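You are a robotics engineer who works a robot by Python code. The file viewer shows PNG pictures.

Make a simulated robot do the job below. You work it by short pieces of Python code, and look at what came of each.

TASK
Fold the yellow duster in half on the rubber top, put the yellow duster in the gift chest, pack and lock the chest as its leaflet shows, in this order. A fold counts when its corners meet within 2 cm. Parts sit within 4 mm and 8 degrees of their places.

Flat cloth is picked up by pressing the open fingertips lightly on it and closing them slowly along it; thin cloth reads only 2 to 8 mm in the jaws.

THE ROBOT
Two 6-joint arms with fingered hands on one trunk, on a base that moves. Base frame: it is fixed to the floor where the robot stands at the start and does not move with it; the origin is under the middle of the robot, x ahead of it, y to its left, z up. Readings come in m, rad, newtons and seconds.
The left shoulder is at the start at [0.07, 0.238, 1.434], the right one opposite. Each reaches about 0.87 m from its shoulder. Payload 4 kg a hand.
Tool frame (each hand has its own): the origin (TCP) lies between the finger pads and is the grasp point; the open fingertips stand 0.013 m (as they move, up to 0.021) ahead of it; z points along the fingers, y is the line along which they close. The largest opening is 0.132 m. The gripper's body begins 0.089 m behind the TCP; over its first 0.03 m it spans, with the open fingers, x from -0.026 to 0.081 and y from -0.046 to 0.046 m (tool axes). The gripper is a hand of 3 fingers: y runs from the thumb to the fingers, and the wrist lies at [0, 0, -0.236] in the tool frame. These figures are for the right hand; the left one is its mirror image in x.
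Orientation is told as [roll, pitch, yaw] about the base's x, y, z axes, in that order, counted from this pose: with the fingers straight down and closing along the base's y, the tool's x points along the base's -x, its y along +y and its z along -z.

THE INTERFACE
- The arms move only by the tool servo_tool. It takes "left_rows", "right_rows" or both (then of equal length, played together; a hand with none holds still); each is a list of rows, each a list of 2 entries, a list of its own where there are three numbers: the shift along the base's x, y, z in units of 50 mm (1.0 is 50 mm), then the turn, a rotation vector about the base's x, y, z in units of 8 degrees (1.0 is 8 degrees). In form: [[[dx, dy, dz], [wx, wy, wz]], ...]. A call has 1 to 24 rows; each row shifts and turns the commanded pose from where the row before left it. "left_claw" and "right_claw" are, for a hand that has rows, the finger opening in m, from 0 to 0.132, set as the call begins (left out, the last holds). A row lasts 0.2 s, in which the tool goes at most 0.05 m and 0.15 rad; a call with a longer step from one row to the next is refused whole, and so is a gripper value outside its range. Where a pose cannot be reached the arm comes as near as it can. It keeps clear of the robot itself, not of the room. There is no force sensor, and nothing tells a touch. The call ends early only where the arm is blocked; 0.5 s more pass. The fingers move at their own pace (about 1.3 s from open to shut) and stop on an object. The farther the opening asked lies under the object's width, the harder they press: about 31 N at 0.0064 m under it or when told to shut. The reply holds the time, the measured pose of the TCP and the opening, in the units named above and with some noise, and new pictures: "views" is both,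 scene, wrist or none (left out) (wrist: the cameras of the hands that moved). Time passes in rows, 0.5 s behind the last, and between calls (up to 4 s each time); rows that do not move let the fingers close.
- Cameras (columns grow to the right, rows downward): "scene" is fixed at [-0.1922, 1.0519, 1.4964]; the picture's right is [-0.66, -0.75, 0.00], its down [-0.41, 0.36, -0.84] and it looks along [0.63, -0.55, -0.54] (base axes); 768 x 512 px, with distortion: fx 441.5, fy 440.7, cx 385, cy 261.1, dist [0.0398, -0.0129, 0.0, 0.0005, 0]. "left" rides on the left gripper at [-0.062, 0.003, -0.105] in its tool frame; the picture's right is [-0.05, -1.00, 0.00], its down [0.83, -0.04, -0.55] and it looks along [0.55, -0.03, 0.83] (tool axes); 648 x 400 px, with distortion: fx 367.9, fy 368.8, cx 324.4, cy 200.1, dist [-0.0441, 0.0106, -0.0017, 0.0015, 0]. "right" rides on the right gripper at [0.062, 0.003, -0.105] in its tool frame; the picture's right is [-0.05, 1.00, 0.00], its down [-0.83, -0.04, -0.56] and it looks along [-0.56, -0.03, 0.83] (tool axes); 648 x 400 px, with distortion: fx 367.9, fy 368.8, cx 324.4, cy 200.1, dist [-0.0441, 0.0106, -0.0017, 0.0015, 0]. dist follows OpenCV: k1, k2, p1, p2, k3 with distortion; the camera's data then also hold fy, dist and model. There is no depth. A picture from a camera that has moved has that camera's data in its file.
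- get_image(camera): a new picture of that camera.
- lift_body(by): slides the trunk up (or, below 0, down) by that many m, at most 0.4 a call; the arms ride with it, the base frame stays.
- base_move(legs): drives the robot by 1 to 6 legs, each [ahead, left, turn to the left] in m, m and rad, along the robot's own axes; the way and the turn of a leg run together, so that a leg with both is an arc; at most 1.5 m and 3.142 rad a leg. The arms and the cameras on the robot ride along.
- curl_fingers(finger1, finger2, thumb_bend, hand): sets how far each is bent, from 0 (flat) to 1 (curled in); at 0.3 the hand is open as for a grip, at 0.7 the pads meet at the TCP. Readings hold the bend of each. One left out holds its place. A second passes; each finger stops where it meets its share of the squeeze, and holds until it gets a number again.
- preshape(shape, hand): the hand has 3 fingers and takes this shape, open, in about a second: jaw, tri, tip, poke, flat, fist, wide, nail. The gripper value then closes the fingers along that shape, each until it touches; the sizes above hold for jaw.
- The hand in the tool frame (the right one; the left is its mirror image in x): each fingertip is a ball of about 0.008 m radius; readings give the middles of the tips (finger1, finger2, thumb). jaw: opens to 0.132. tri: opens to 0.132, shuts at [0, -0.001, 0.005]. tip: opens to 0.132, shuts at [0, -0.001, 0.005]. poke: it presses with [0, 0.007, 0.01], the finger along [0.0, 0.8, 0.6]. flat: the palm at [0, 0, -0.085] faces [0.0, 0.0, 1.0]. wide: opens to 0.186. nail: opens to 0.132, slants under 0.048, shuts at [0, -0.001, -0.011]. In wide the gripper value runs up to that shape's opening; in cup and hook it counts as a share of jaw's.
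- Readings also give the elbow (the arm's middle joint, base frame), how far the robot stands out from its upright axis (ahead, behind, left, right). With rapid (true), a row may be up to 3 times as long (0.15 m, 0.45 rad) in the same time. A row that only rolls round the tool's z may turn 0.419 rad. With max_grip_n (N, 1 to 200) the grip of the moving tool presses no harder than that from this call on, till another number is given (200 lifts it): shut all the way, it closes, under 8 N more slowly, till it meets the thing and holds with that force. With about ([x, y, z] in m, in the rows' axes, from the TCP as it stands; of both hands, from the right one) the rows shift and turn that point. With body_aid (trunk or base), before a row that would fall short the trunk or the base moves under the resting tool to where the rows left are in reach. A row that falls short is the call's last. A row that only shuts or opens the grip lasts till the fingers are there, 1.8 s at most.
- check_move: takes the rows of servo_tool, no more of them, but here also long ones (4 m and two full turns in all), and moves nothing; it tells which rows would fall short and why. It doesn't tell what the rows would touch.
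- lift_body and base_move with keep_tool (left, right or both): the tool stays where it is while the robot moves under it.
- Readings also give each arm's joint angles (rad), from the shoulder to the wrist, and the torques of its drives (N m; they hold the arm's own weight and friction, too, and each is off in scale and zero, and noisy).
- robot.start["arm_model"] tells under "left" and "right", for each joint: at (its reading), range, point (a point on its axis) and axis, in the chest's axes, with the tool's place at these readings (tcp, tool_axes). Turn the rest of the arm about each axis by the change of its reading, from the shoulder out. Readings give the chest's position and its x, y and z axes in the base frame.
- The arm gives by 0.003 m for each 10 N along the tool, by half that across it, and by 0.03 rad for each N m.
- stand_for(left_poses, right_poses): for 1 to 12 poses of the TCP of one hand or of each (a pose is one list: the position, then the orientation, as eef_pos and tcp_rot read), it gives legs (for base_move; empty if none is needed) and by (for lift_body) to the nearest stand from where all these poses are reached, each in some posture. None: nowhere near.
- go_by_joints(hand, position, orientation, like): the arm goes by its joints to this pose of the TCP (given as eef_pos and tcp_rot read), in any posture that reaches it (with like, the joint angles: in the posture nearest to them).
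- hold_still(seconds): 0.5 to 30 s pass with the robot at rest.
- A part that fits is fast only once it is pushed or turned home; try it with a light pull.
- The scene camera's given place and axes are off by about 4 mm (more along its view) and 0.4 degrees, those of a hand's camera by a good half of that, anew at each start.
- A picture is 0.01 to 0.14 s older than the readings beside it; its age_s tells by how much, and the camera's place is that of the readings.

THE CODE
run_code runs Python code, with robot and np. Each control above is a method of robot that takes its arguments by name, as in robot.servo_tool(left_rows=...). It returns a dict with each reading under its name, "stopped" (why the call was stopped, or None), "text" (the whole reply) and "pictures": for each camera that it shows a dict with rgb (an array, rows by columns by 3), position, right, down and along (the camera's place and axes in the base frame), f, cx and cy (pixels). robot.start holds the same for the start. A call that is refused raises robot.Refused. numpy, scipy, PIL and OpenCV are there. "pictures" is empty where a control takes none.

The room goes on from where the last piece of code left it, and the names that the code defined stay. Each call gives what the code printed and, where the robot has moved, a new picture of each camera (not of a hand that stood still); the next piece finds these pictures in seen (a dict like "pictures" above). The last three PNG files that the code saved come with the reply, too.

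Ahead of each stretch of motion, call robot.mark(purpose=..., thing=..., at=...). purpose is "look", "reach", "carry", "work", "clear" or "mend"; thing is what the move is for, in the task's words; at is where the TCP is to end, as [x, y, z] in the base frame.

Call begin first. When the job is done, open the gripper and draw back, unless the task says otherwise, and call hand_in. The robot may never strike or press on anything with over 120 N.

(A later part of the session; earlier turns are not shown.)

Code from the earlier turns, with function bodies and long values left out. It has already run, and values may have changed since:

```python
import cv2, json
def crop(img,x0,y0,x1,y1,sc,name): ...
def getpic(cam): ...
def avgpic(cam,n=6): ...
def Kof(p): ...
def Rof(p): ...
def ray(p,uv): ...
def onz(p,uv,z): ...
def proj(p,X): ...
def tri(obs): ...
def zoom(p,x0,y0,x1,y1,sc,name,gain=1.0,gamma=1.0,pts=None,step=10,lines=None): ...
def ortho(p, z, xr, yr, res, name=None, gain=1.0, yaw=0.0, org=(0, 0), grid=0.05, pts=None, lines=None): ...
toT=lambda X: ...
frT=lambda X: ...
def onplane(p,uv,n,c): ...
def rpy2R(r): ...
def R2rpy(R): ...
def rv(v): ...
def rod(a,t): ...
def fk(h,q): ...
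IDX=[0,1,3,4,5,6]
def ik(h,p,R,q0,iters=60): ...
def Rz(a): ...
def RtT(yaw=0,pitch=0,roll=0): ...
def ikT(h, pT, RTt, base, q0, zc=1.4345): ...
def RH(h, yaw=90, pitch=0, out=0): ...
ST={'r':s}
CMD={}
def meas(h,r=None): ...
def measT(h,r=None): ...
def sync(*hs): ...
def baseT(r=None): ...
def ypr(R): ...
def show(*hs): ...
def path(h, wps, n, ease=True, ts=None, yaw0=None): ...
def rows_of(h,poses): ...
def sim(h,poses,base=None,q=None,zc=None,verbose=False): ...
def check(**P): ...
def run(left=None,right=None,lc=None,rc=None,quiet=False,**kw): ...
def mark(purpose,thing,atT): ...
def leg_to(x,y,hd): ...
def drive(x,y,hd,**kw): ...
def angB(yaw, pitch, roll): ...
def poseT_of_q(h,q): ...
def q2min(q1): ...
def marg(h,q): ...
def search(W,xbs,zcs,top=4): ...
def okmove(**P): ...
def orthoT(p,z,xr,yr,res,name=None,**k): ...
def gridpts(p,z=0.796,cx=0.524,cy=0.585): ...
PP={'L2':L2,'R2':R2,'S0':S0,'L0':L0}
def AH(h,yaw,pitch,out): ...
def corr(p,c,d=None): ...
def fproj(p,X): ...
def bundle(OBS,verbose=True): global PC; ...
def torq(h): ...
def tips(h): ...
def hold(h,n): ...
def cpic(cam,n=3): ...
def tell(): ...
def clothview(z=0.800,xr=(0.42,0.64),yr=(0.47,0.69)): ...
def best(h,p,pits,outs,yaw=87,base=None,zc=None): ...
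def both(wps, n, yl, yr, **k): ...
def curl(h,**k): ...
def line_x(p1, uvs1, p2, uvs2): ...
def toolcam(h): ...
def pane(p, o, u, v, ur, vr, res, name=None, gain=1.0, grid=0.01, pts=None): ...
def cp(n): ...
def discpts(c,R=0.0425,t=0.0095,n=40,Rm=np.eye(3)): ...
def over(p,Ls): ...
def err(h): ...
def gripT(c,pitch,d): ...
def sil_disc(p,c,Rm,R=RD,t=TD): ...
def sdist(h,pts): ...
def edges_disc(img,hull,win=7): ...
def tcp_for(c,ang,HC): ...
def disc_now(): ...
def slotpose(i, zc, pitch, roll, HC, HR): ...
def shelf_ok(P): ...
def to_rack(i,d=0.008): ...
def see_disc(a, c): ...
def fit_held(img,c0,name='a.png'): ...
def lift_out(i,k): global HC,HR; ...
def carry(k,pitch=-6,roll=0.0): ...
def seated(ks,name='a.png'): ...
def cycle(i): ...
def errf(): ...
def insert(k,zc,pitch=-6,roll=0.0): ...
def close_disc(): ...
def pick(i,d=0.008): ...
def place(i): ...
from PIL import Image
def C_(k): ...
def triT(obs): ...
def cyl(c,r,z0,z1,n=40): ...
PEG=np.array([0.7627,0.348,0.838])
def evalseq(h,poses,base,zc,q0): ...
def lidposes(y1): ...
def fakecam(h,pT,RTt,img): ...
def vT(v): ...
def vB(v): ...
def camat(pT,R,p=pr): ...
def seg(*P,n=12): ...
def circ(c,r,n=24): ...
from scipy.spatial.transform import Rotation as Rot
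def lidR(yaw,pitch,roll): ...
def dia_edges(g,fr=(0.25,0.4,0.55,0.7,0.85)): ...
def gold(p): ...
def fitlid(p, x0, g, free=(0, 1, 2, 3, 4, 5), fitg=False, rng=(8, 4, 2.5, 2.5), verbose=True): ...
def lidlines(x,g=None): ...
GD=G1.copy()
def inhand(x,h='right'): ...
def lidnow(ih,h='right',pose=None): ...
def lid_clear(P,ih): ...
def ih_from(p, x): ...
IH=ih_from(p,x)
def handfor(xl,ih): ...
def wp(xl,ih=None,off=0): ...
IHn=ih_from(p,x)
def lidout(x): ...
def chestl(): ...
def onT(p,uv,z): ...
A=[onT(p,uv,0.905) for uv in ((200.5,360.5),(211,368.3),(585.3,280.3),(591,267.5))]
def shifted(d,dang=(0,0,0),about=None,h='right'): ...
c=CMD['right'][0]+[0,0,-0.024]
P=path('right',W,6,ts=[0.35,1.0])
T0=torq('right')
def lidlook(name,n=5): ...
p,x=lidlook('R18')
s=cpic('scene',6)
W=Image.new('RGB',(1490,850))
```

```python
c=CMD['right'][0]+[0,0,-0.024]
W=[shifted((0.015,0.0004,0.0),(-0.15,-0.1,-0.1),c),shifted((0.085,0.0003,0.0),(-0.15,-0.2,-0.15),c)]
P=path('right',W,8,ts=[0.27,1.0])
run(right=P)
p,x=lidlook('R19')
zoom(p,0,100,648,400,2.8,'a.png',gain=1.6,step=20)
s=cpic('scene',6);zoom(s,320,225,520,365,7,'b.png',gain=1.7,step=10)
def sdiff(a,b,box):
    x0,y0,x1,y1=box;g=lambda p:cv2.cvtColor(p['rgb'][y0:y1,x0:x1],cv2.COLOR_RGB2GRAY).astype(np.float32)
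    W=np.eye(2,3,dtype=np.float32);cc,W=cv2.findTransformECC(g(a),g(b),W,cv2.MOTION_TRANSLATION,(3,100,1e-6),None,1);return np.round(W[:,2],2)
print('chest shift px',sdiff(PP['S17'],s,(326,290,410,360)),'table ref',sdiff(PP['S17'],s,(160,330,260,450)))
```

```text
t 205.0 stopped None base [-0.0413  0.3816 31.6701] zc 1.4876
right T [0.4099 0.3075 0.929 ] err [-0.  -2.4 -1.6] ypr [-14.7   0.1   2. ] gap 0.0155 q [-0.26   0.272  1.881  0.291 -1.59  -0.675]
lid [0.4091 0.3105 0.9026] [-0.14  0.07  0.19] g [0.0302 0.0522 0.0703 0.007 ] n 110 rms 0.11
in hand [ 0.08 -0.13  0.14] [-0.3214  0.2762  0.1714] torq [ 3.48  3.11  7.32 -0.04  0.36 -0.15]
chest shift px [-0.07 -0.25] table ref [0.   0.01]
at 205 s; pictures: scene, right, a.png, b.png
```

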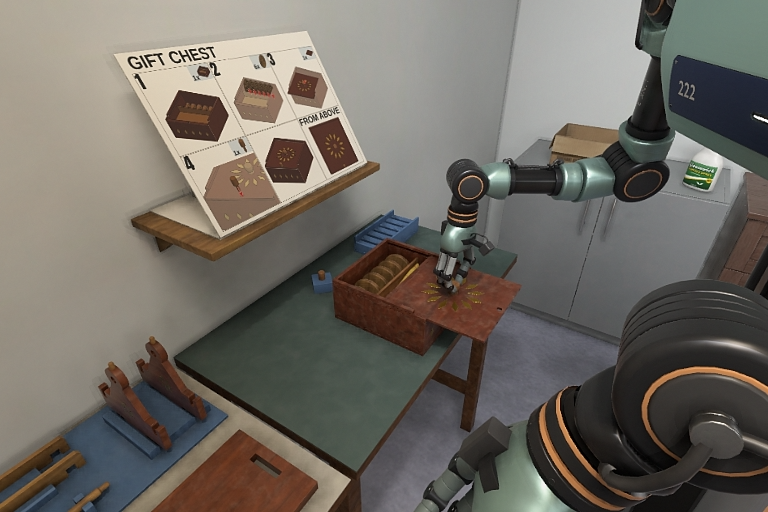

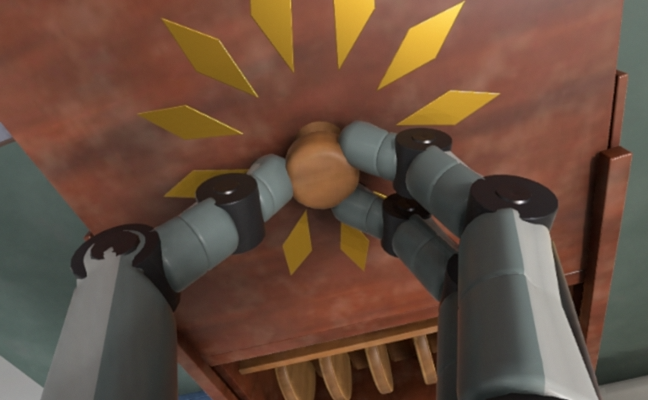

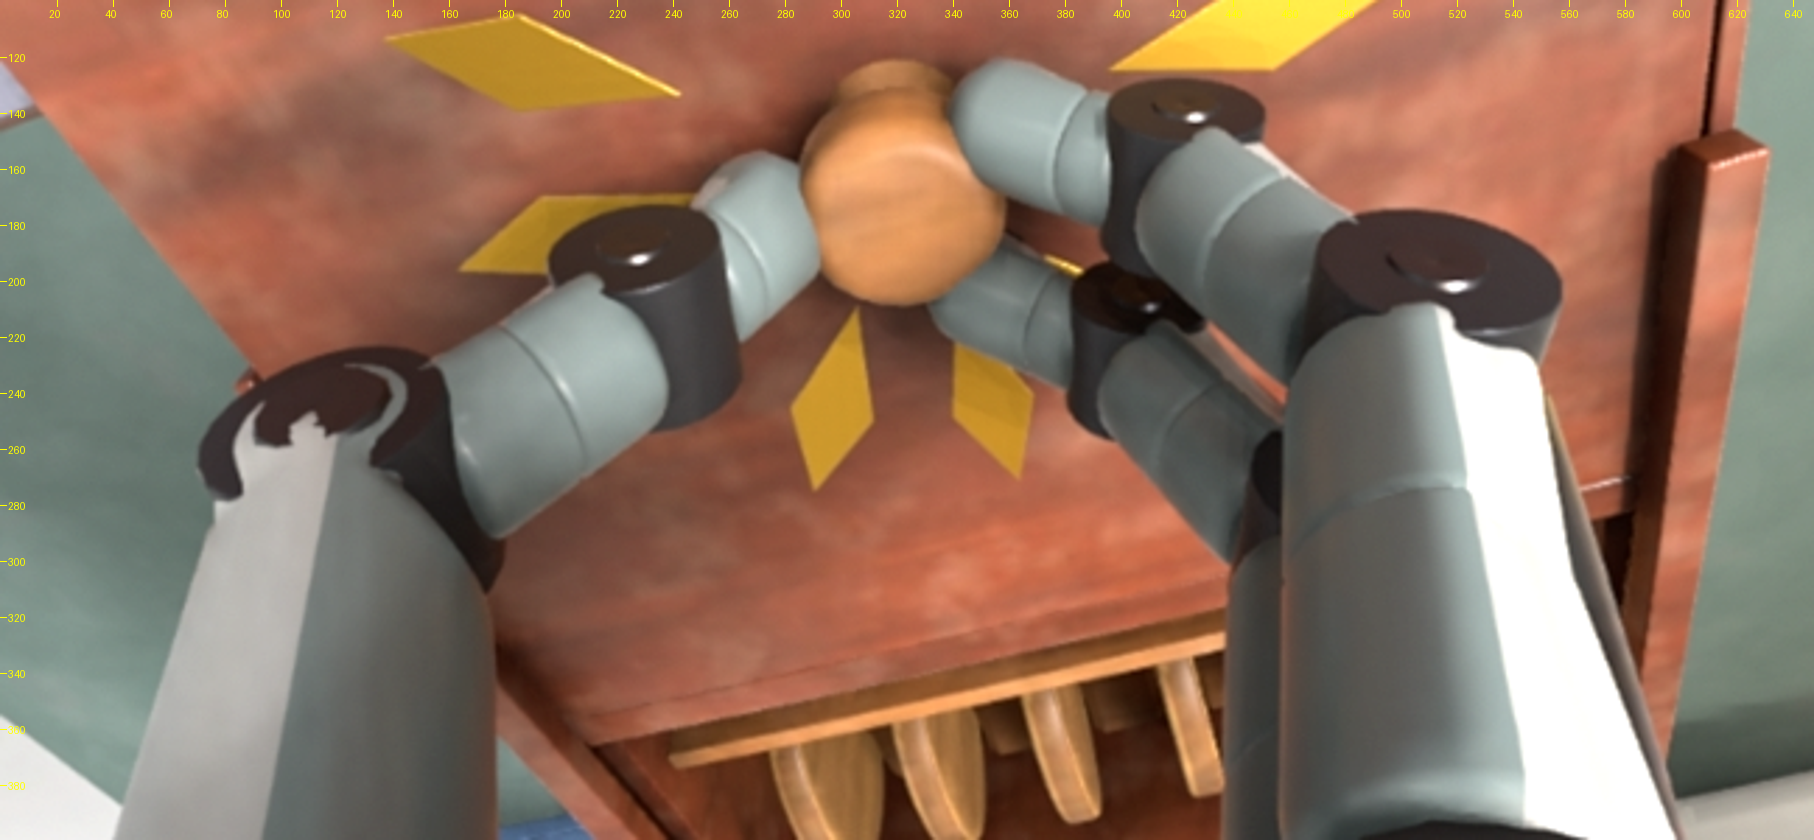

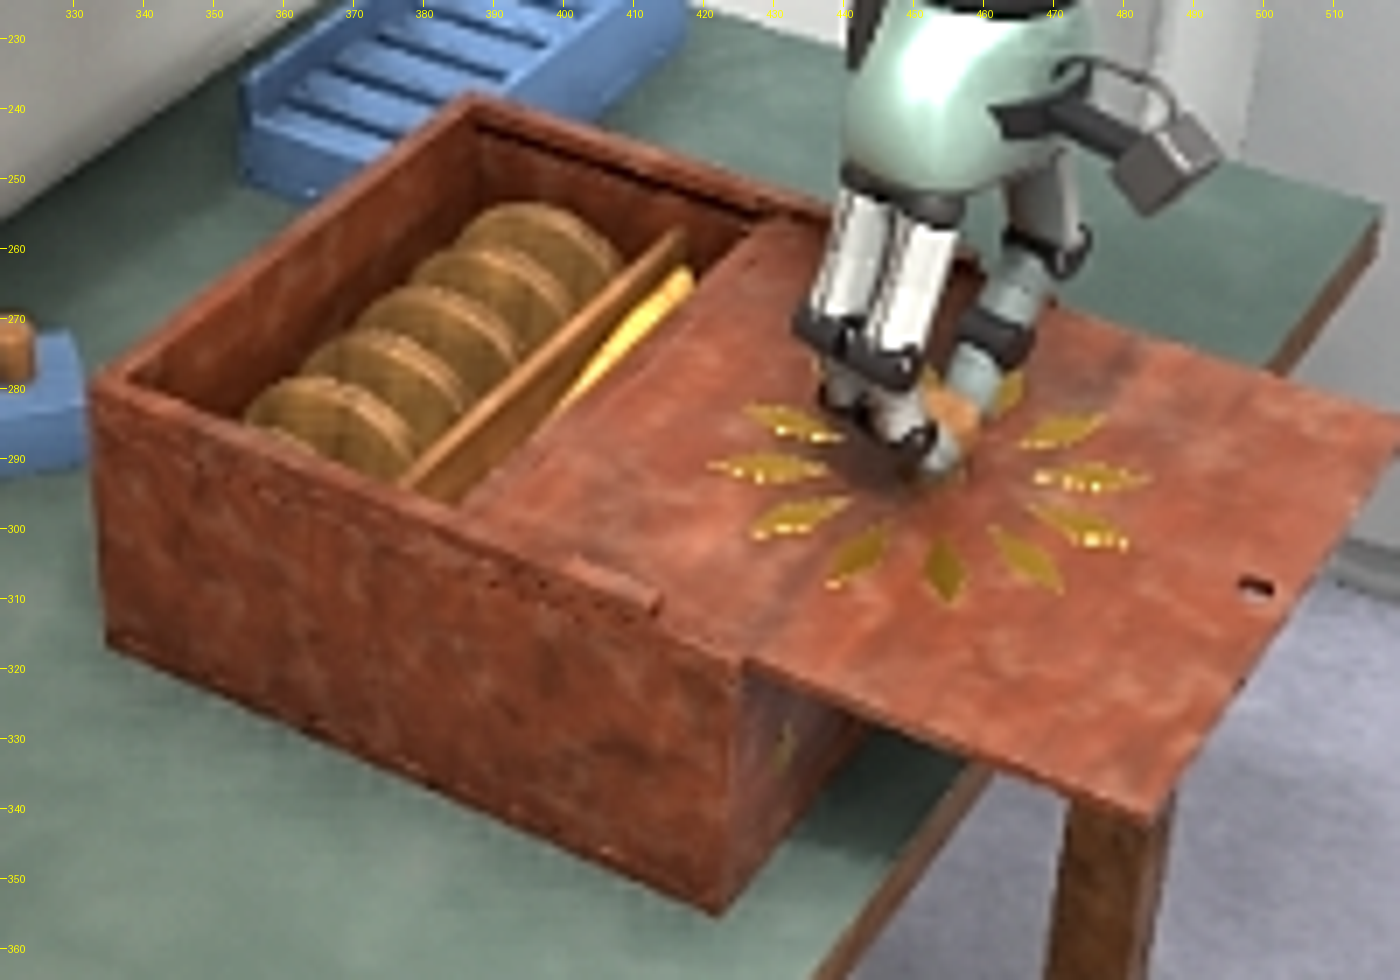

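```python
W=[shifted((0.113,0.0002,0.0))]
P=path('right',W,8)
if okmove(right=P): run(right=P)
p,x=lidlook('R20')
zoom(p,0,200,648,400,2.8,'a.png',gain=1.6,step=20)
s=cpic('scene',6);zoom(s,320,225,520,365,7,'b.png',gain=1.7,step=10)
print('chest shift px',sdiff(PP['S17'],s,(326,305,380,345)),sdiff(PP['S17'],s,(400,335,445,365)))
```

```text
t 206.9 stopped None base [-0.0413  0.3816 31.6701] zc 1.4873
right T [0.5232 0.3085 0.9285] err [ 0.2 -1.6 -2.1] ypr [-14.7   0.1   2. ] gap 0.0155 q [ 0.052  0.358  1.531  0.389 -1.566 -0.771]
lid [0.522  0.31   0.9038] [-0.26 -0.33  0.18] g [0.0302 0.0522 0.0703 0.007 ] n 108 rms 0.16
in hand [-0.03 -0.16  0.3 ] [-0.3248  0.0134  0.3238] torq [ 7.88  6.16  6.27 -0.27  0.35 -0.17]
chest shift px [ 0.   -0.01] [-0.35 -0.  ]
at 207 s; pictures: scene, right, a.png, b.png
```

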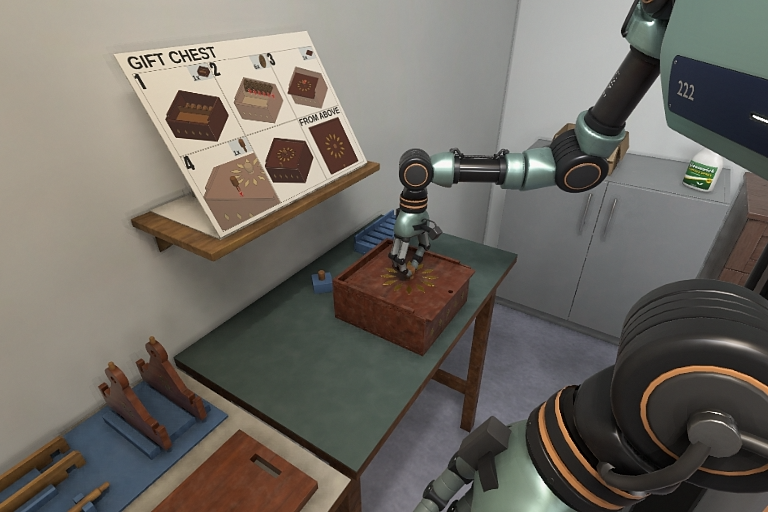

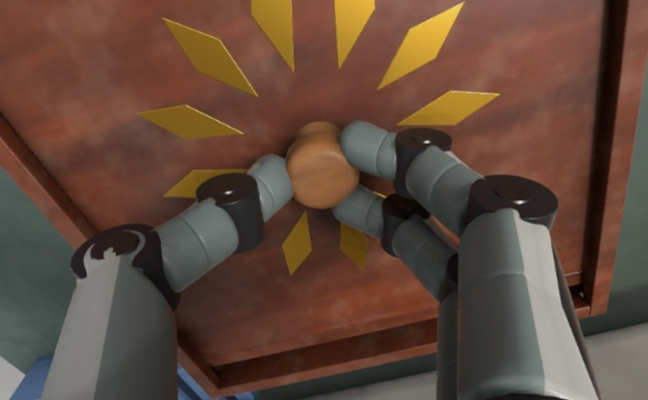

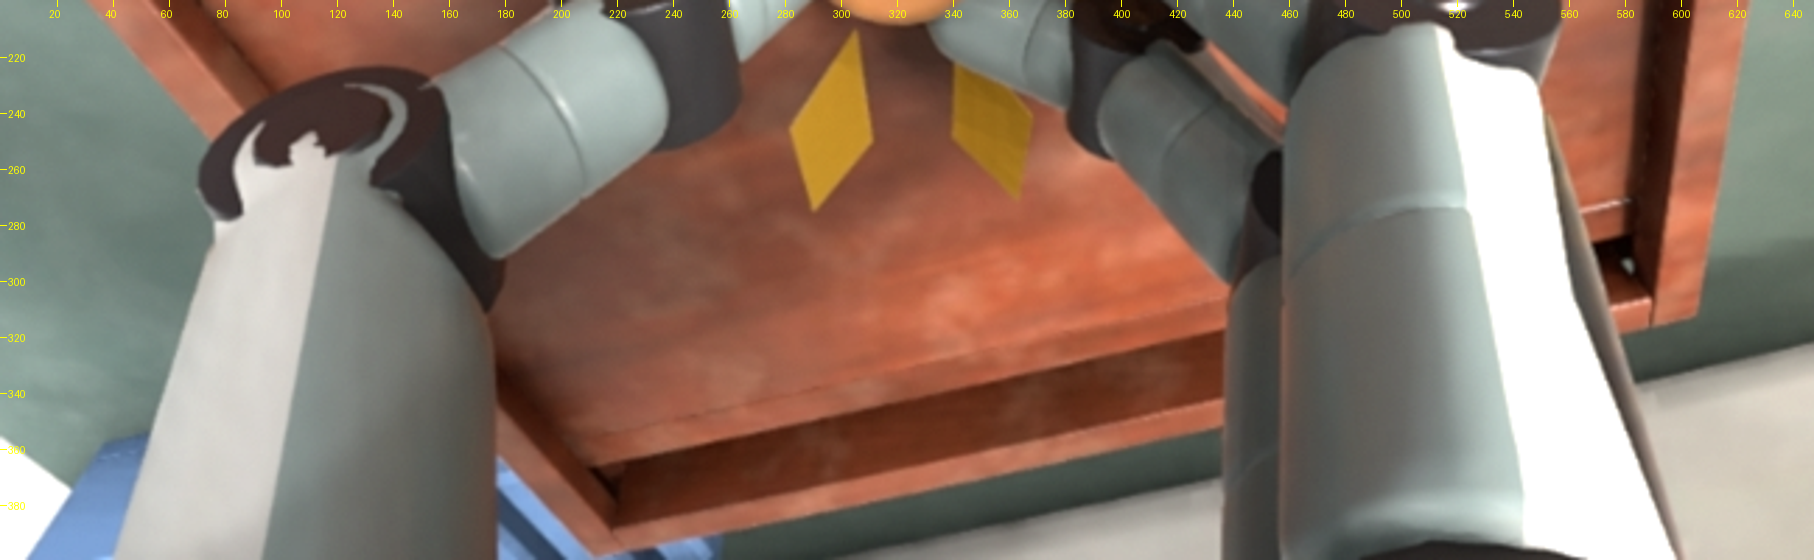

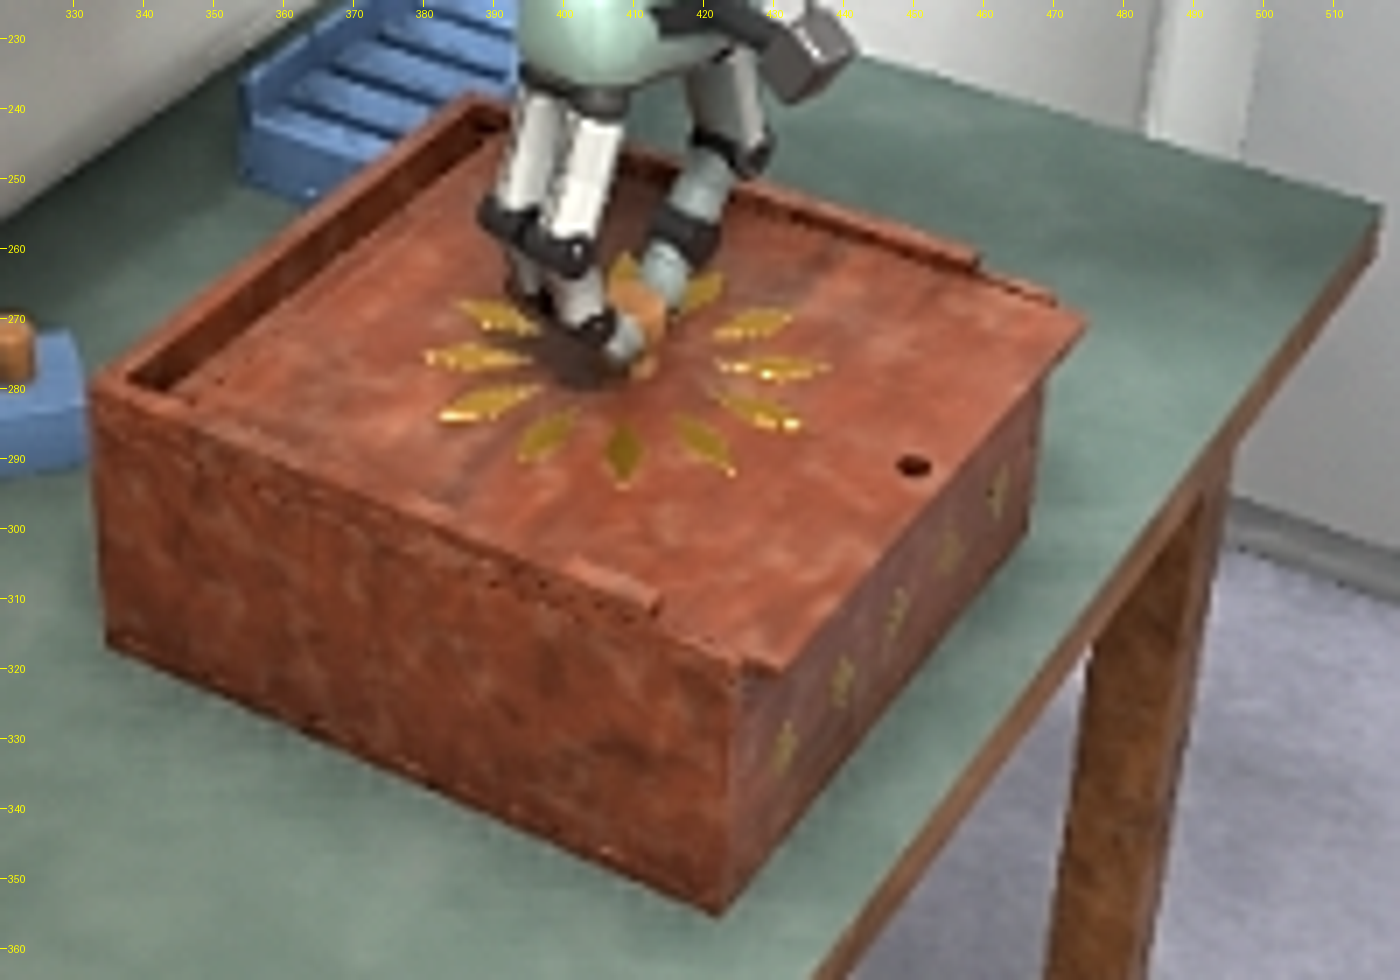

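```python
A=np.array([onT(p,uv,0.9118) for uv in ((218,387.5),(436,342),(589,305))]);print(A)
Bq=np.array([onT(p,uv,0.9035) for uv in ((211,366.3),(436,317),(570,286))]);print(Bq)
print(onT(s,(449.8,291.1),0.9035),onT(C_('S17'),(445.5,292.2),0.8962))
```

```text
[[0.6496 0.2026 0.9118]
 [0.6512 0.3357 0.9118]
 [0.6504 0.4183 0.9118]]
[[0.6393 0.2013 0.9035]
 [0.6409 0.3395 0.9035]
 [0.6422 0.4126 0.9035]]
[0.4156 0.3121 0.9035] [0.4257 0.3119 0.8962]
at 207 s; pictures: none, as the robot has not moved
```

```python
P=path('right',[shifted((0.012,0,0))],4)
run(right=P)
p,x=lidlook('R21')
zoom(p,160,260,648,400,3.8,'a.png',gain=1.6,step=20)
PP['S21']=avgpic('scene',8);s=C_('S21');zoom(s,320,225,520,365,7,'b.png',gain=1.7,step=10)
print('chest shift px',sdiff(PP['S17'],s,(326,305,380,345)))
```

```text
t 208.1 stopped None base [-0.0413  0.3816 31.6701] zc 1.4875
right T [0.5341 0.3084 0.929 ] err [-0.9 -1.7 -1.6] ypr [-14.7   0.1   2. ] gap 0.0155 q [ 0.087  0.358  1.484  0.389 -1.559 -0.789]
lid [0.5328 0.3108 0.9031] [-0.04 -0.09  0.29] g [0.0302 0.0522 0.0703 0.007 ] n 104 rms 0.16
in hand [ 0.1  -0.2   0.35] [-0.3529  0.2683  0.1158] torq [ 9.34  6.66  6.35 -0.39  0.62 -0.22]
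chest shift px [0.01 0.01]
at 208 s; pictures: scene, right, a.png, b.png
```

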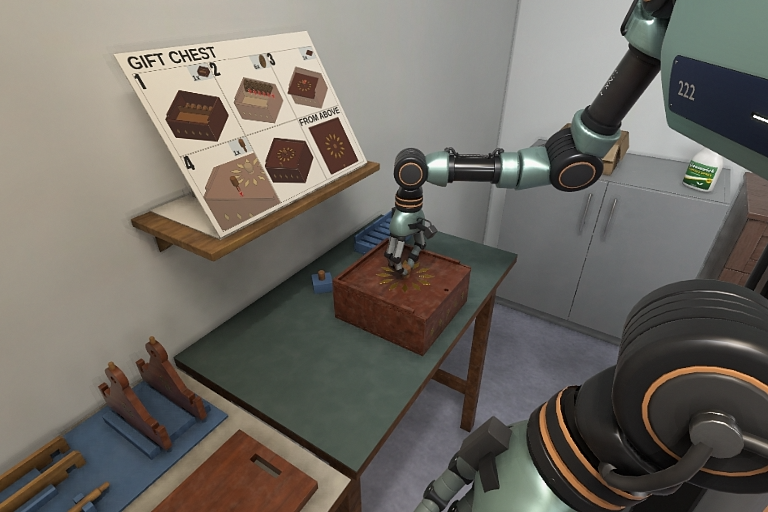

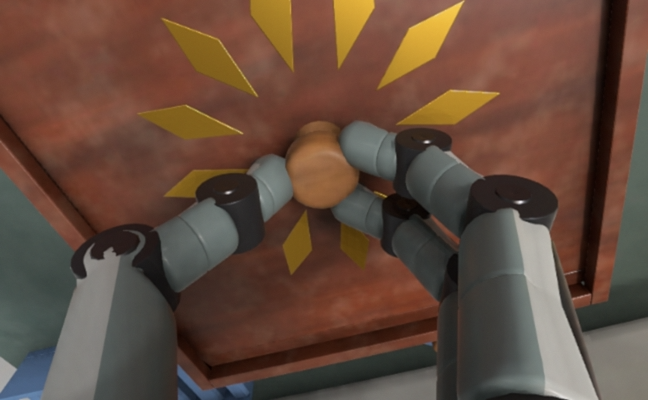

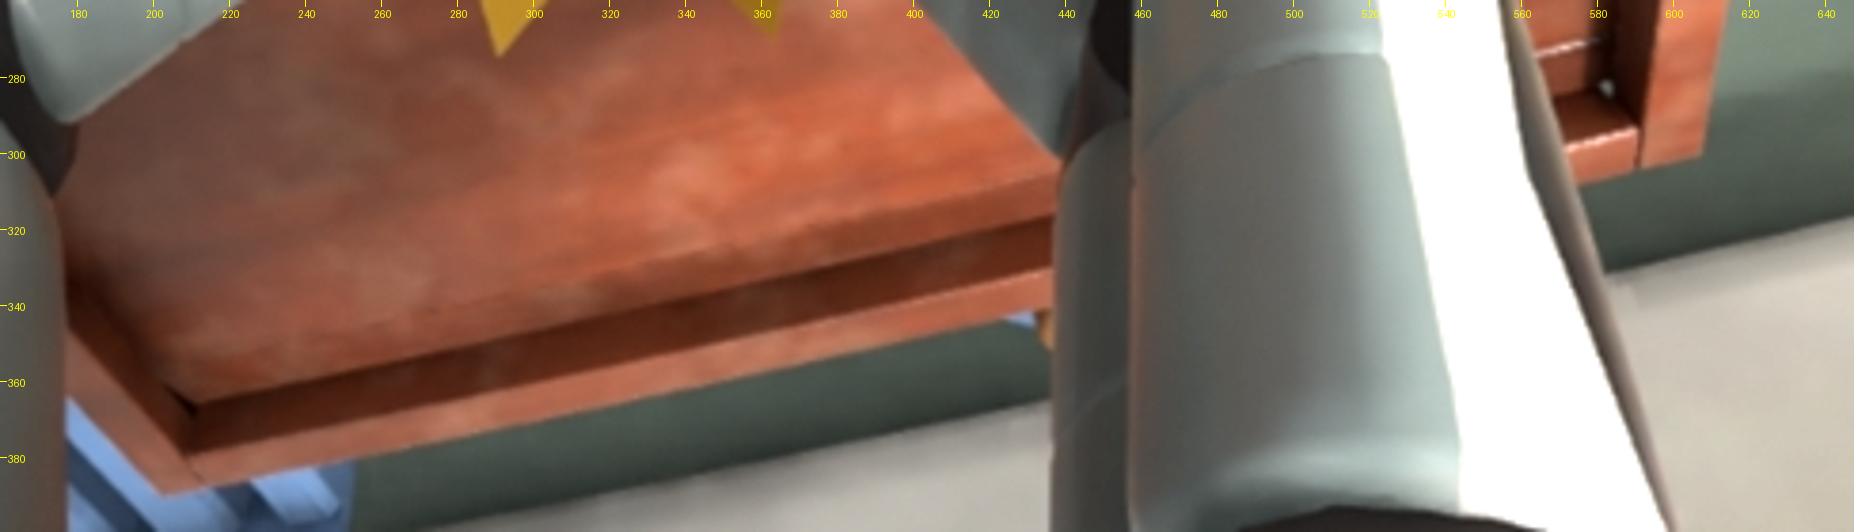

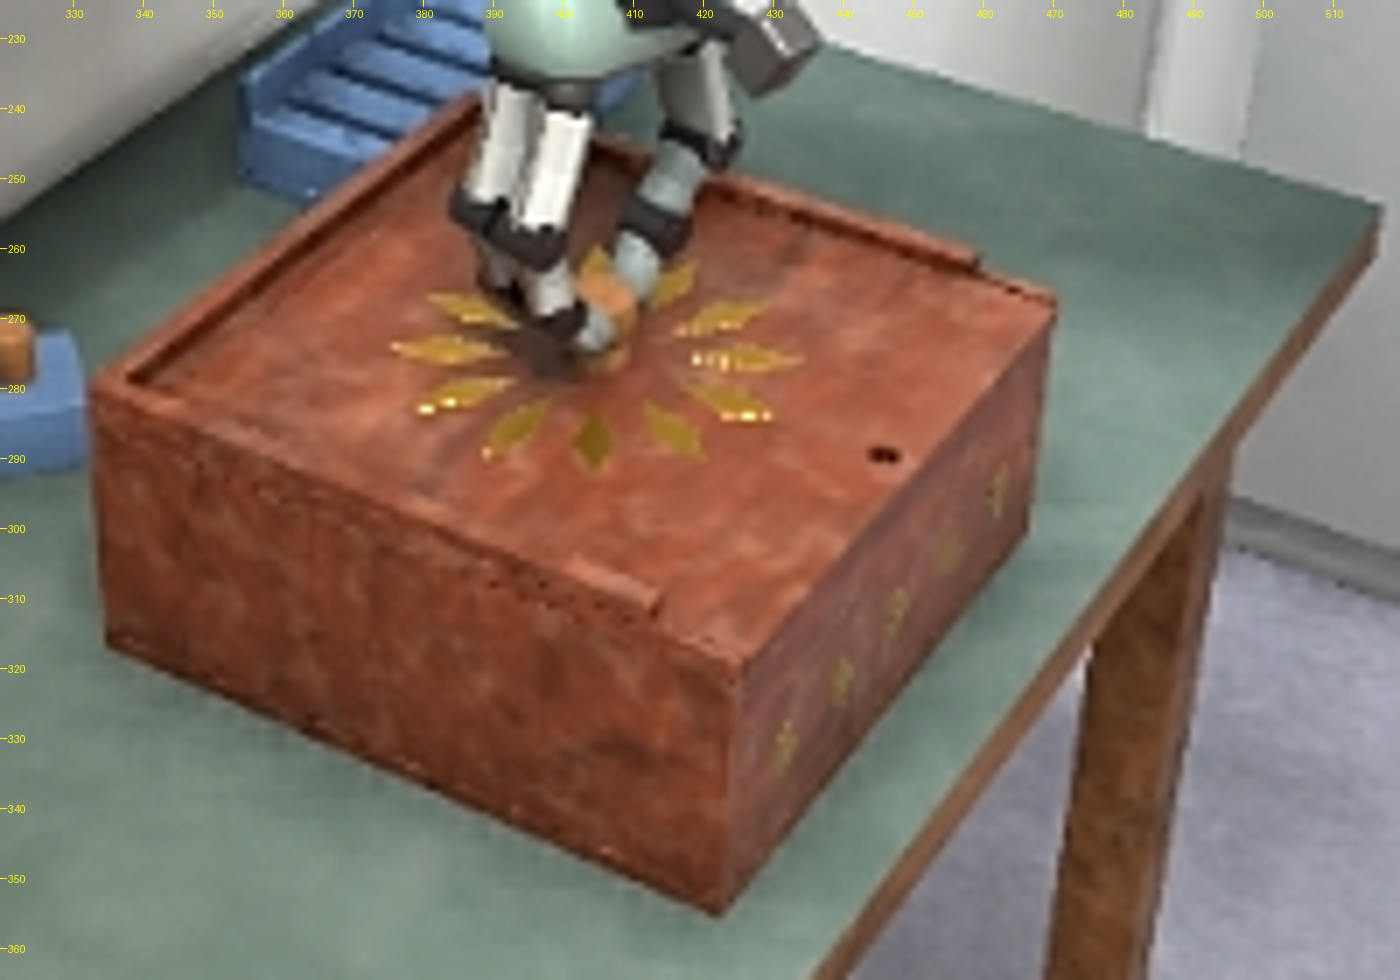

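```python
HP={'S13':(np.array([0.604,0.394,0.913]),RtT(-0.2,-5.9,1.6)),'S14':(np.array([0.5372,0.0542,0.8726]),RtT(166.7,0,-0.4)),'S17':(np.array([0.285,0.3079,0.9307]),RtT(-15.2,-0.2,2.2)),'S21':measT('right')}
ims=[]
for k,(pp,R) in HP.items():
    s=C_(k);c=pp-R[:,2]*0.14;uv=fproj(s,frT(c)[None])[0];d=np.linalg.norm(toT(s['position'])-c);w=int(0.17/d*441)
    L=[]
    for z in (-0.089,-0.119,-0.138,-0.18,-0.236): L.append(fproj(s,seg(*(pp+np.array([(-0.028,-0.046,z),(0.028,-0.046,z),(0.028,0.046,z),(-0.028,0.046,z),(-0.028,-0.046,z)])@R.T))))
    zoom(s,int(uv[0]-0.6*w),int(uv[1]-w),int(uv[0]+0.6*w),int(uv[1]+w),400/w,'t.png',gain=1.3,step=20,lines=L[:1]+L[2:3]+L[4:]);ims.append(Image.open('t.png').copy())
    print(k,np.round(R.T@(toT(s['position'])-c)/d,2))
W=Image.new('RGB',(1940,800))
for i,im in enumerate(ims): W.paste(im,(485*i,0))
W.save('t.png')
zoom(C_('S14'),120,150,390,270,6.5,'a.png',gain=1.3,step=10)
```

```text
S13 [ 0.47  0.73 -0.5 ]
S14 [-0.54 -0.73 -0.41]
S17 [ 0.42  0.79 -0.45]
S21 [ 0.63  0.66 -0.41]
at 208 s; pictures: t.png, a.png
```

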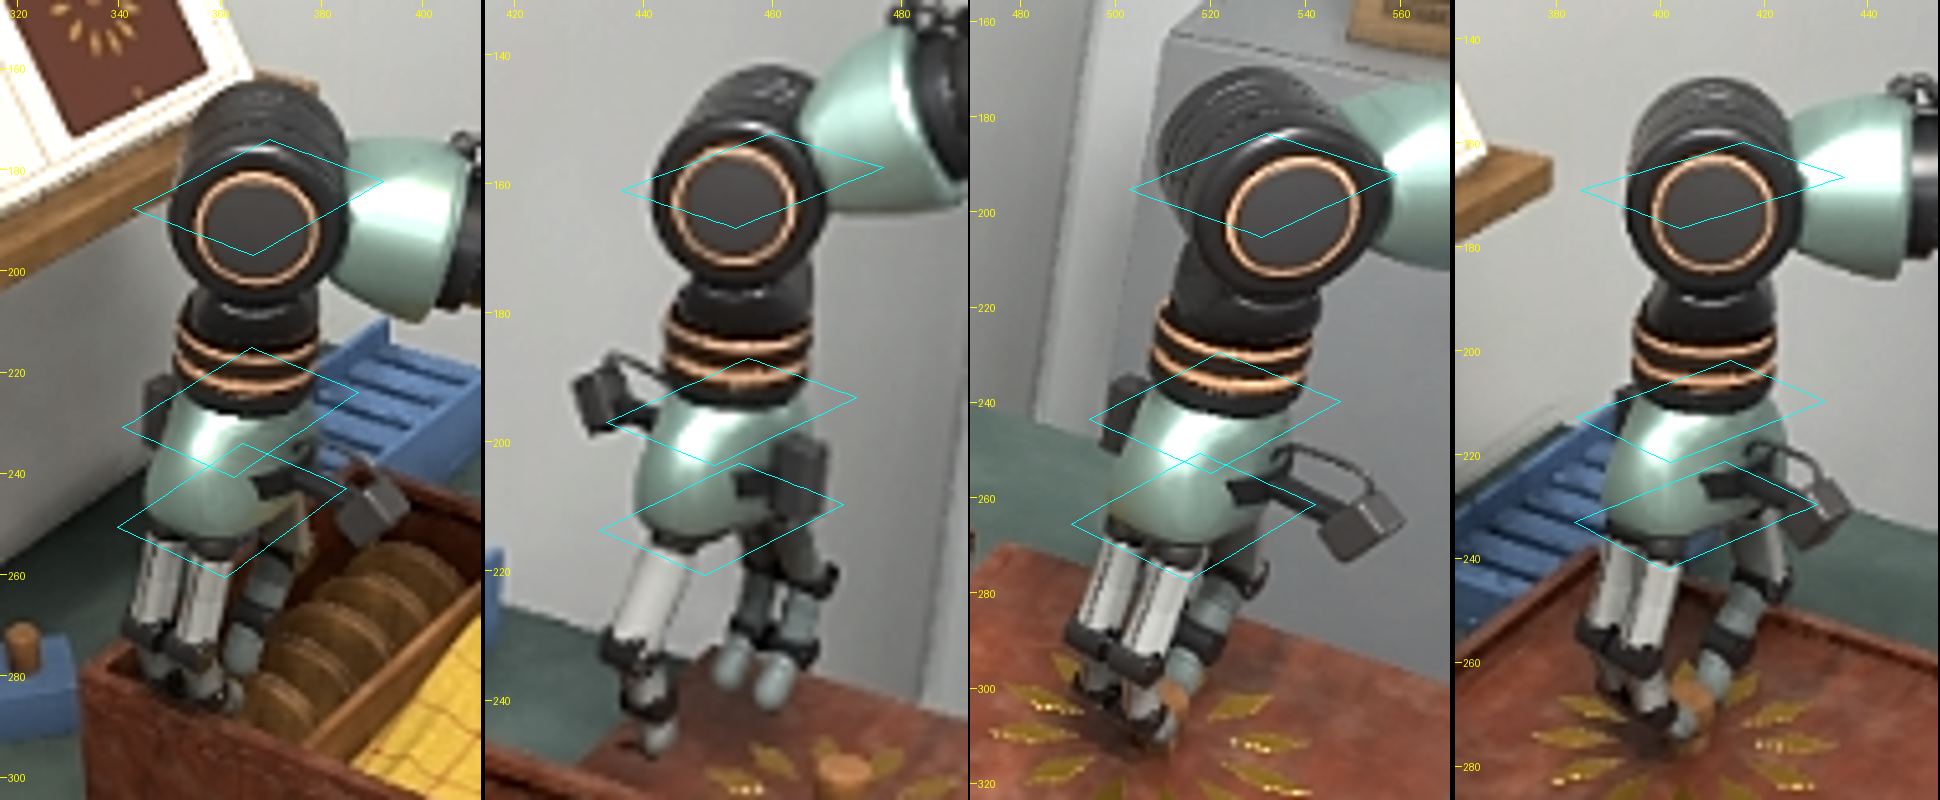

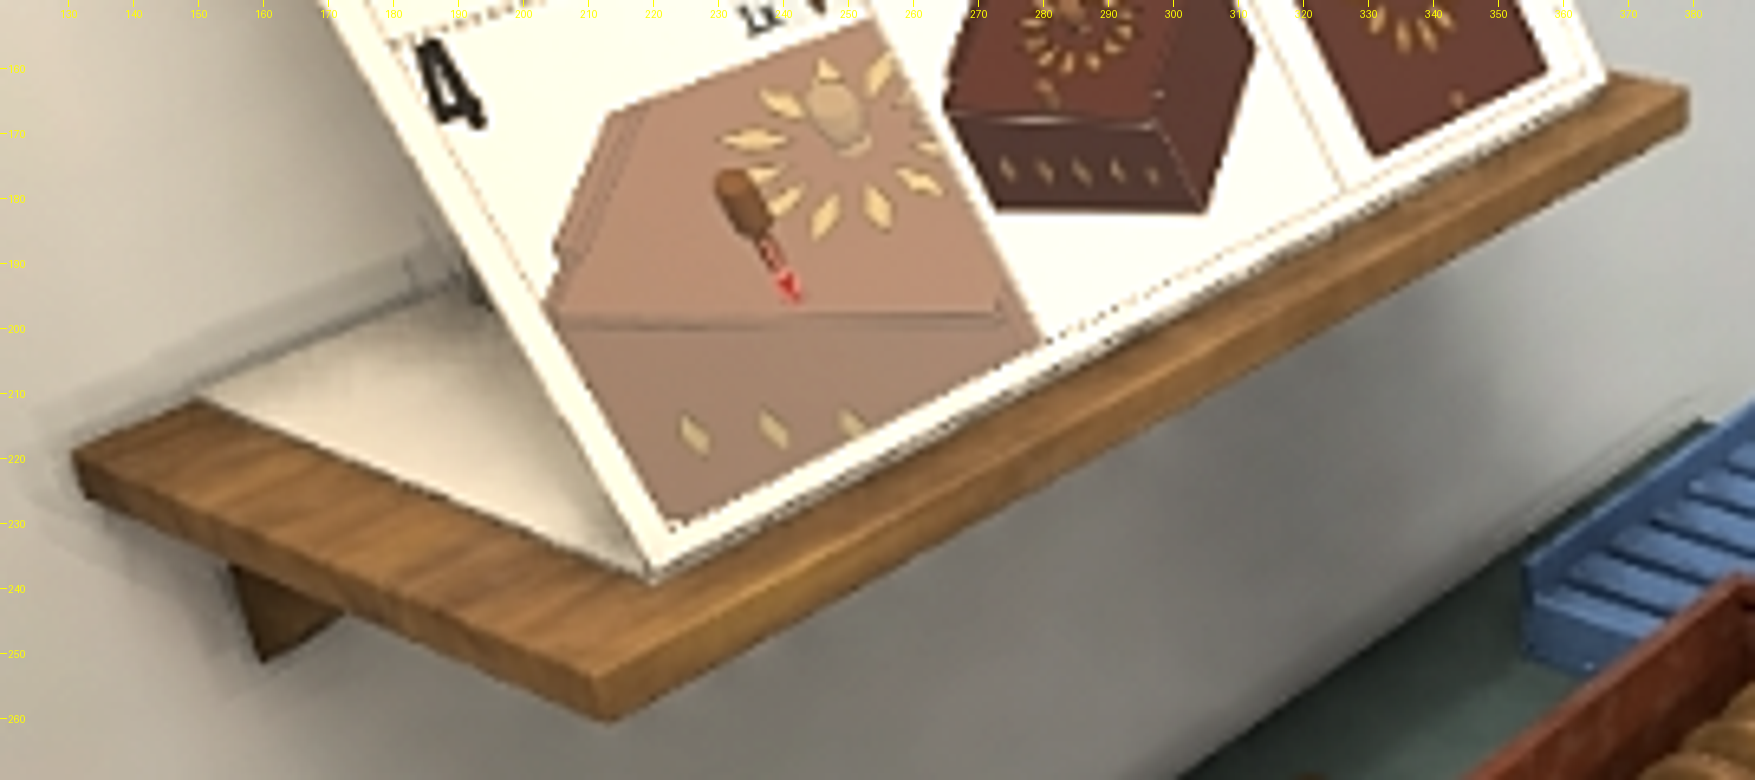

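```python
def tooltri(obs):
    A=np.zeros((3,3));b=np.zeros(3)
    for k,uv in obs.items():
        s=C_(k);pp,R=HP[k];o=R.T@(toT(s['position'])-pp);d=R.T@vT(ray(s,uv));M=np.eye(3)-np.outer(d,d);A+=M;b+=M@o
    return np.linalg.solve(A,b)
print('box',tooltri({'S14':(464,205.5),'S13':(350,227),'S17':(505,242)}),'cam',tooltri({'S14':(433,193.5),'S13':(390,246),'S17':(552,265),'S21':(429,232)}))
s=C_('S14')
def onx(p,uv,xx):
    o=toT(p['position']);d=vT(ray(p,uv));return o+d*(xx-o[0])/d[0]
a=onx(s,(130.5,219),0.875);print(a,onx(s,(132.5,226),0.875),[np.round(onT(s,uv,a[2]),3) for uv in ((211.5,253.5),(379.3,163.3))],onx(s,(160,251),0.875))
def pegR(al,th,side,ph=21):
    al,th,ph=np.radians([al,th,ph]);b=np.array([-np.cos(al),np.sin(al),0]);z=-(b*np.sin(th)+np.array([0,0,np.cos(th)]));up=-b*np.cos(th)+np.array([0,0,np.sin(th)])
    ut=np.array([side*np.cos(ph),np.sin(ph),0]);zt=np.array([0,0,1.])
    return np.c_[up,np.cross(z,up),z]@np.c_[ut,np.cross(zt,ut),zt].T
def pegpose(Pp,al,th,side):
    R=pegR(al,th,side);return np.array(Pp)-R@np.array([-side*0.0059,-0.0005,0.0045]),R
qR=np.array(ST['r']['right_joint angles']);B=baseT()
def bestik(p,R,zc,base=None):
    o=[]
    for q0 in (qR,[0.6,0.4,0,1.0,-1.0,-1.2,-1.5],[0.6,0.6,0,1.5,1.2,-1.2,-2.5]):
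        q,e,mg,pts=ikT('right',p,R,base or B,np.array(q0,float),zc);o.append((marg('right',q)-10*e,q,pts))
    return max(o,key=lambda t:t[0])
for side in (-1,1):
    print('side',side)
    for zc in (1.15,1.22,1.29):
        print(zc,'pick',[(al,round(float(bestik(*pegpose(PEG,al,45,side),zc)[0]),2)) for al in (-65,-75,-85)])
    for zc in (1.15,1.22,1.29,1.4,1.49):
        print(zc,'ins',[(al,round(float(min(bestik(*pegpose((0.4257,0.3115,z),al,45,side),zc)[0] for z in (0.914,0.95))),2)) for al in (-30,-60,-75,-90,-120)])
```

```text
box [-0.0374 -0.0029 -0.1215] cam [ 0.0695  0.0022 -0.1188]
[0.875  0.7085 1.1274] [0.875  0.7093 1.1136] [array([0.659, 0.709, 1.127]), array([0.659, 0.228, 1.127])] [0.875  0.6762 1.0437]
side -1
1.15 pick [(-65, 0.63), (-75, 0.42), (-85, 0.12)]
1.22 pick [(-65, 0.47), (-75, 0.22), (-85, -0.29)]
1.29 pick [(-65, 0.2), (-75, -0.29), (-85, -0.61)]
1.15 ins [(-30, -1.73), (-60, -1.22), (-75, -1.05), (-90, -0.72), (-120, -0.04)]
1.22 ins [(-30, -1.42), (-60, -0.94), (-75, -1.03), (-90, -0.59), (-120, -0.01)]
1.29 ins [(-30, -0.69), (-60, -0.57), (-75, -0.63), (-90, -0.22), (-120, 0.13)]
1.4 ins [(-30, 0.2), (-60, 0.28), (-75, 0.31), (-90, 0.47), (-120, 0.13)]
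1.49 ins [(-30, 0.46), (-60, 0.49), (-75, 0.53), (-90, 0.28), (-120, -0.33)]
side 1
1.15 pick [(-65, 0.65), (-75, 0.45), (-85, 0.16)]
1.22 pick [(-65, 0.5), (-75, 0.26), (-85, -0.32)]
1.29 pick [(-65, 0.23), (-75, -0.32), (-85, -0.46)]
1.15 ins [(-30, -1.82), (-60, -1.09), (-75, -1.11), (-90, -0.86), (-120, -0.04)]
1.22 ins [(-30, -1.58), (-60, -2.18), (-75, -1.3), (-90, -0.72), (-120, 0.19)]
1.29 ins [(-30, -0.73), (-60, -0.58), (-75, -0.67), (-90, -0.29), (-120, 0.52)]
1.4 ins [(-30, 0.19), (-60, 0.28), (-75, 0.3), (-90, 0.45), (-120, 0.61)]
1.49 ins [(-30, 0.46), (-60, 0.49), (-75, 0.56), (-90, 0.68), (-120, 0.59)]
at 208 s; pictures: none, as the robot has not moved
```

```python
OB={'chest':((0.4155,0.1945,0.79),(0.659,0.428,0.9115)),'knob':((0.52,0.298,0.9),(0.546,0.325,0.93)),'shelf':((0.657,0.222,1.10),(0.88,0.71,1.5)),'brk':((0.76,0.245,1.04),(0.88,0.28,1.11)),'rack':((0.704,-0.06,0.79),(0.80,0.155,0.852)),'wall':((0.872,-1,0),(1,2,2)),'table':((0.38,-0.1,0.7),(0.87,0.725,0.7985))}
def hand_sph(g=0.04,peg=False):
    S=[]
    for x_,sg in ((0.012,1),(-0.012,1),(0,-1)):
        S+=[((x_,sg*(g/2+0.008),0.005),0.008),((x_,sg*(g/2+0.021),-0.017),0.012),((x_,sg*(g/4+0.04),-0.04),0.014),((x_,sg*(g/8+0.037),-0.06),0.013),((x_,sg*0.033,-0.08),0.014)]
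    S+=[((0,0.02,-0.105),0.028),((0,-0.02,-0.105),0.028),((-0.037,-0.003,-0.11),0.016),((-0.037,-0.003,-0.13),0.016),((0.068,0.003,-0.113),0.023),((0,0,-0.16),0.035),((0,0,-0.19),0.035),((0,0,-0.236),0.056)]
    if peg: S+=[(tuple(np.array([-0.0059,-0.0005,0.0045])+pegR(0,TH,1).T@np.array([0,0,-0.032])),0.005)]
    return np.array([s[0] for s in S]),np.array([s[1] for s in S])
def clear(P,zc,q0,g=0.04,peg=False,verbose=False):
    C,r=hand_sph(g,peg);q=np.array(q0,float);best_={};m=(9,0)
    for i,(p,R) in enumerate(P):
        q,e,mg,pts=ikT('right',p,R,baseT(),q,zc);m=min(m,(round(float(marg('right',q)-10*e),2),i))
        F=np.linspace(pts[5],pts[3],7)[1:];X=np.r_[p+C@R.T,F];rr=np.r_[r,[0.045]*5,0.075]
        for k,(lo,hi) in OB.items():
            d=np.linalg.norm(np.maximum(np.maximum(np.array(lo)-X,X-np.array(hi)),0),axis=1)-rr;j=d.argmin()
            if d[j]<best_.get(k,(9,))[0]: best_[k]=(round(float(d[j]),3),i,int(j))
        if verbose: print(i,np.round(p,3),np.round(q[IDX],2),'elb',np.round(pts[3],3),'wr',np.round(pts[5],3))
    print('margin',m,{k:v for k,v in best_.items() if v[0]<0.06},'q',np.round(q[IDX],2));return q
TH=58
for zc in (1.2,1.24,1.28,1.32):
    print(zc,'pick',[(al,round(float(bestik(*pegpose(PEG,al,TH,1),zc)[0]),2)) for al in (-62,-67,-72,-77)],'ins',[(al,round(float(min(bestik(*pegpose((0.4257,0.3115,z),al,TH,1),zc)[0] for z in (0.914,0.95))),2)) for al in (-75,-90,-100,-110,-120,-130)])
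for zc in (1.2,1.24):
  for al in (-65,-70,-75):
    P=[pegpose(PEG+[0,0,dz],al,TH,1) for dz in (0,0.028)];print(zc,al,end=' ');clear(P,zc,bestik(*P[0],zc)[1])
```

```text
1.2 pick [(-62, 0.59), (-67, 0.48), (-72, 0.34), (-77, 0.15)] ins [(-75, -1.03), (-90, -0.75), (-100, -0.78), (-110, -0.43), (-120, 0.23), (-130, 0.3)]
1.24 pick [(-62, 0.46), (-67, 0.33), (-72, 0.15), (-77, -0.18)] ins [(-75, -0.68), (-90, -0.51), (-100, -0.31), (-110, -0.04), (-120, 0.28), (-130, 0.48)]
1.28 pick [(-62, 0.28), (-67, 0.1), (-72, -0.32), (-77, -0.4)] ins [(-75, -2.83), (-90, -0.67), (-100, -0.2), (-110, 0.02), (-120, 0.42), (-130, 0.41)]
1.32 pick [(-62, -0.03), (-67, -0.28), (-72, -0.41), (-77, -0.69)] ins [(-75, -2.74), (-90, -0.89), (-100, -0.19), (-110, 0.29), (-120, 0.63), (-130, 0.36)]
1.2 -65 margin (0.52, 0) {'chest': (0.011, 0, 22), 'brk': (0.049, 1, 19), 'table': (0.028, 0, 10)} q [ 0.45  0.72  1.1   1.49 -1.06  0.12]
1.2 -70 margin (0.4, 0) {'chest': (0.02, 0, 22), 'brk': (0.045, 1, 19), 'rack': (0.059, 0, 18), 'table': (0.028, 0, 10)} q [ 0.53  0.71  0.98  1.52 -1.16 -0.01]
1.2 -75 margin (0.23, 0) {'chest': (0.031, 0, 22), 'brk': (0.042, 1, 19), 'rack': (0.057, 0, 18), 'wall': (0.056, 1, 7), 'table': (0.028, 0, 10)} q [ 0.63  0.69  0.84  1.51 -1.27 -0.14]
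1.24 -65 margin (0.38, 0) {'chest': (0.011, 0, 22), 'brk': (0.049, 1, 19), 'table': (0.028, 0, 10)} q [ 0.46  0.67  0.99  1.51 -1.03 -0.01]
1.24 -70 margin (0.23, 0) {'chest': (0.02, 0, 22), 'brk': (0.045, 1, 19), 'rack': (0.059, 0, 18), 'table': (0.028, 0, 10)} q [ 0.55  0.66  0.85  1.53 -1.14 -0.14]
1.24 -75 margin (-0.0, 0) {'chest': (0.031, 0, 22), 'brk': (0.042, 1, 19), 'rack': (0.057, 0, 18), 'wall': (0.056, 1, 7), 'table': (0.028, 0, 10)} q [ 0.66  0.64  0.68  1.51 -1.24 -0.28]
at 208 s; pictures: none, as the robot has not moved
```

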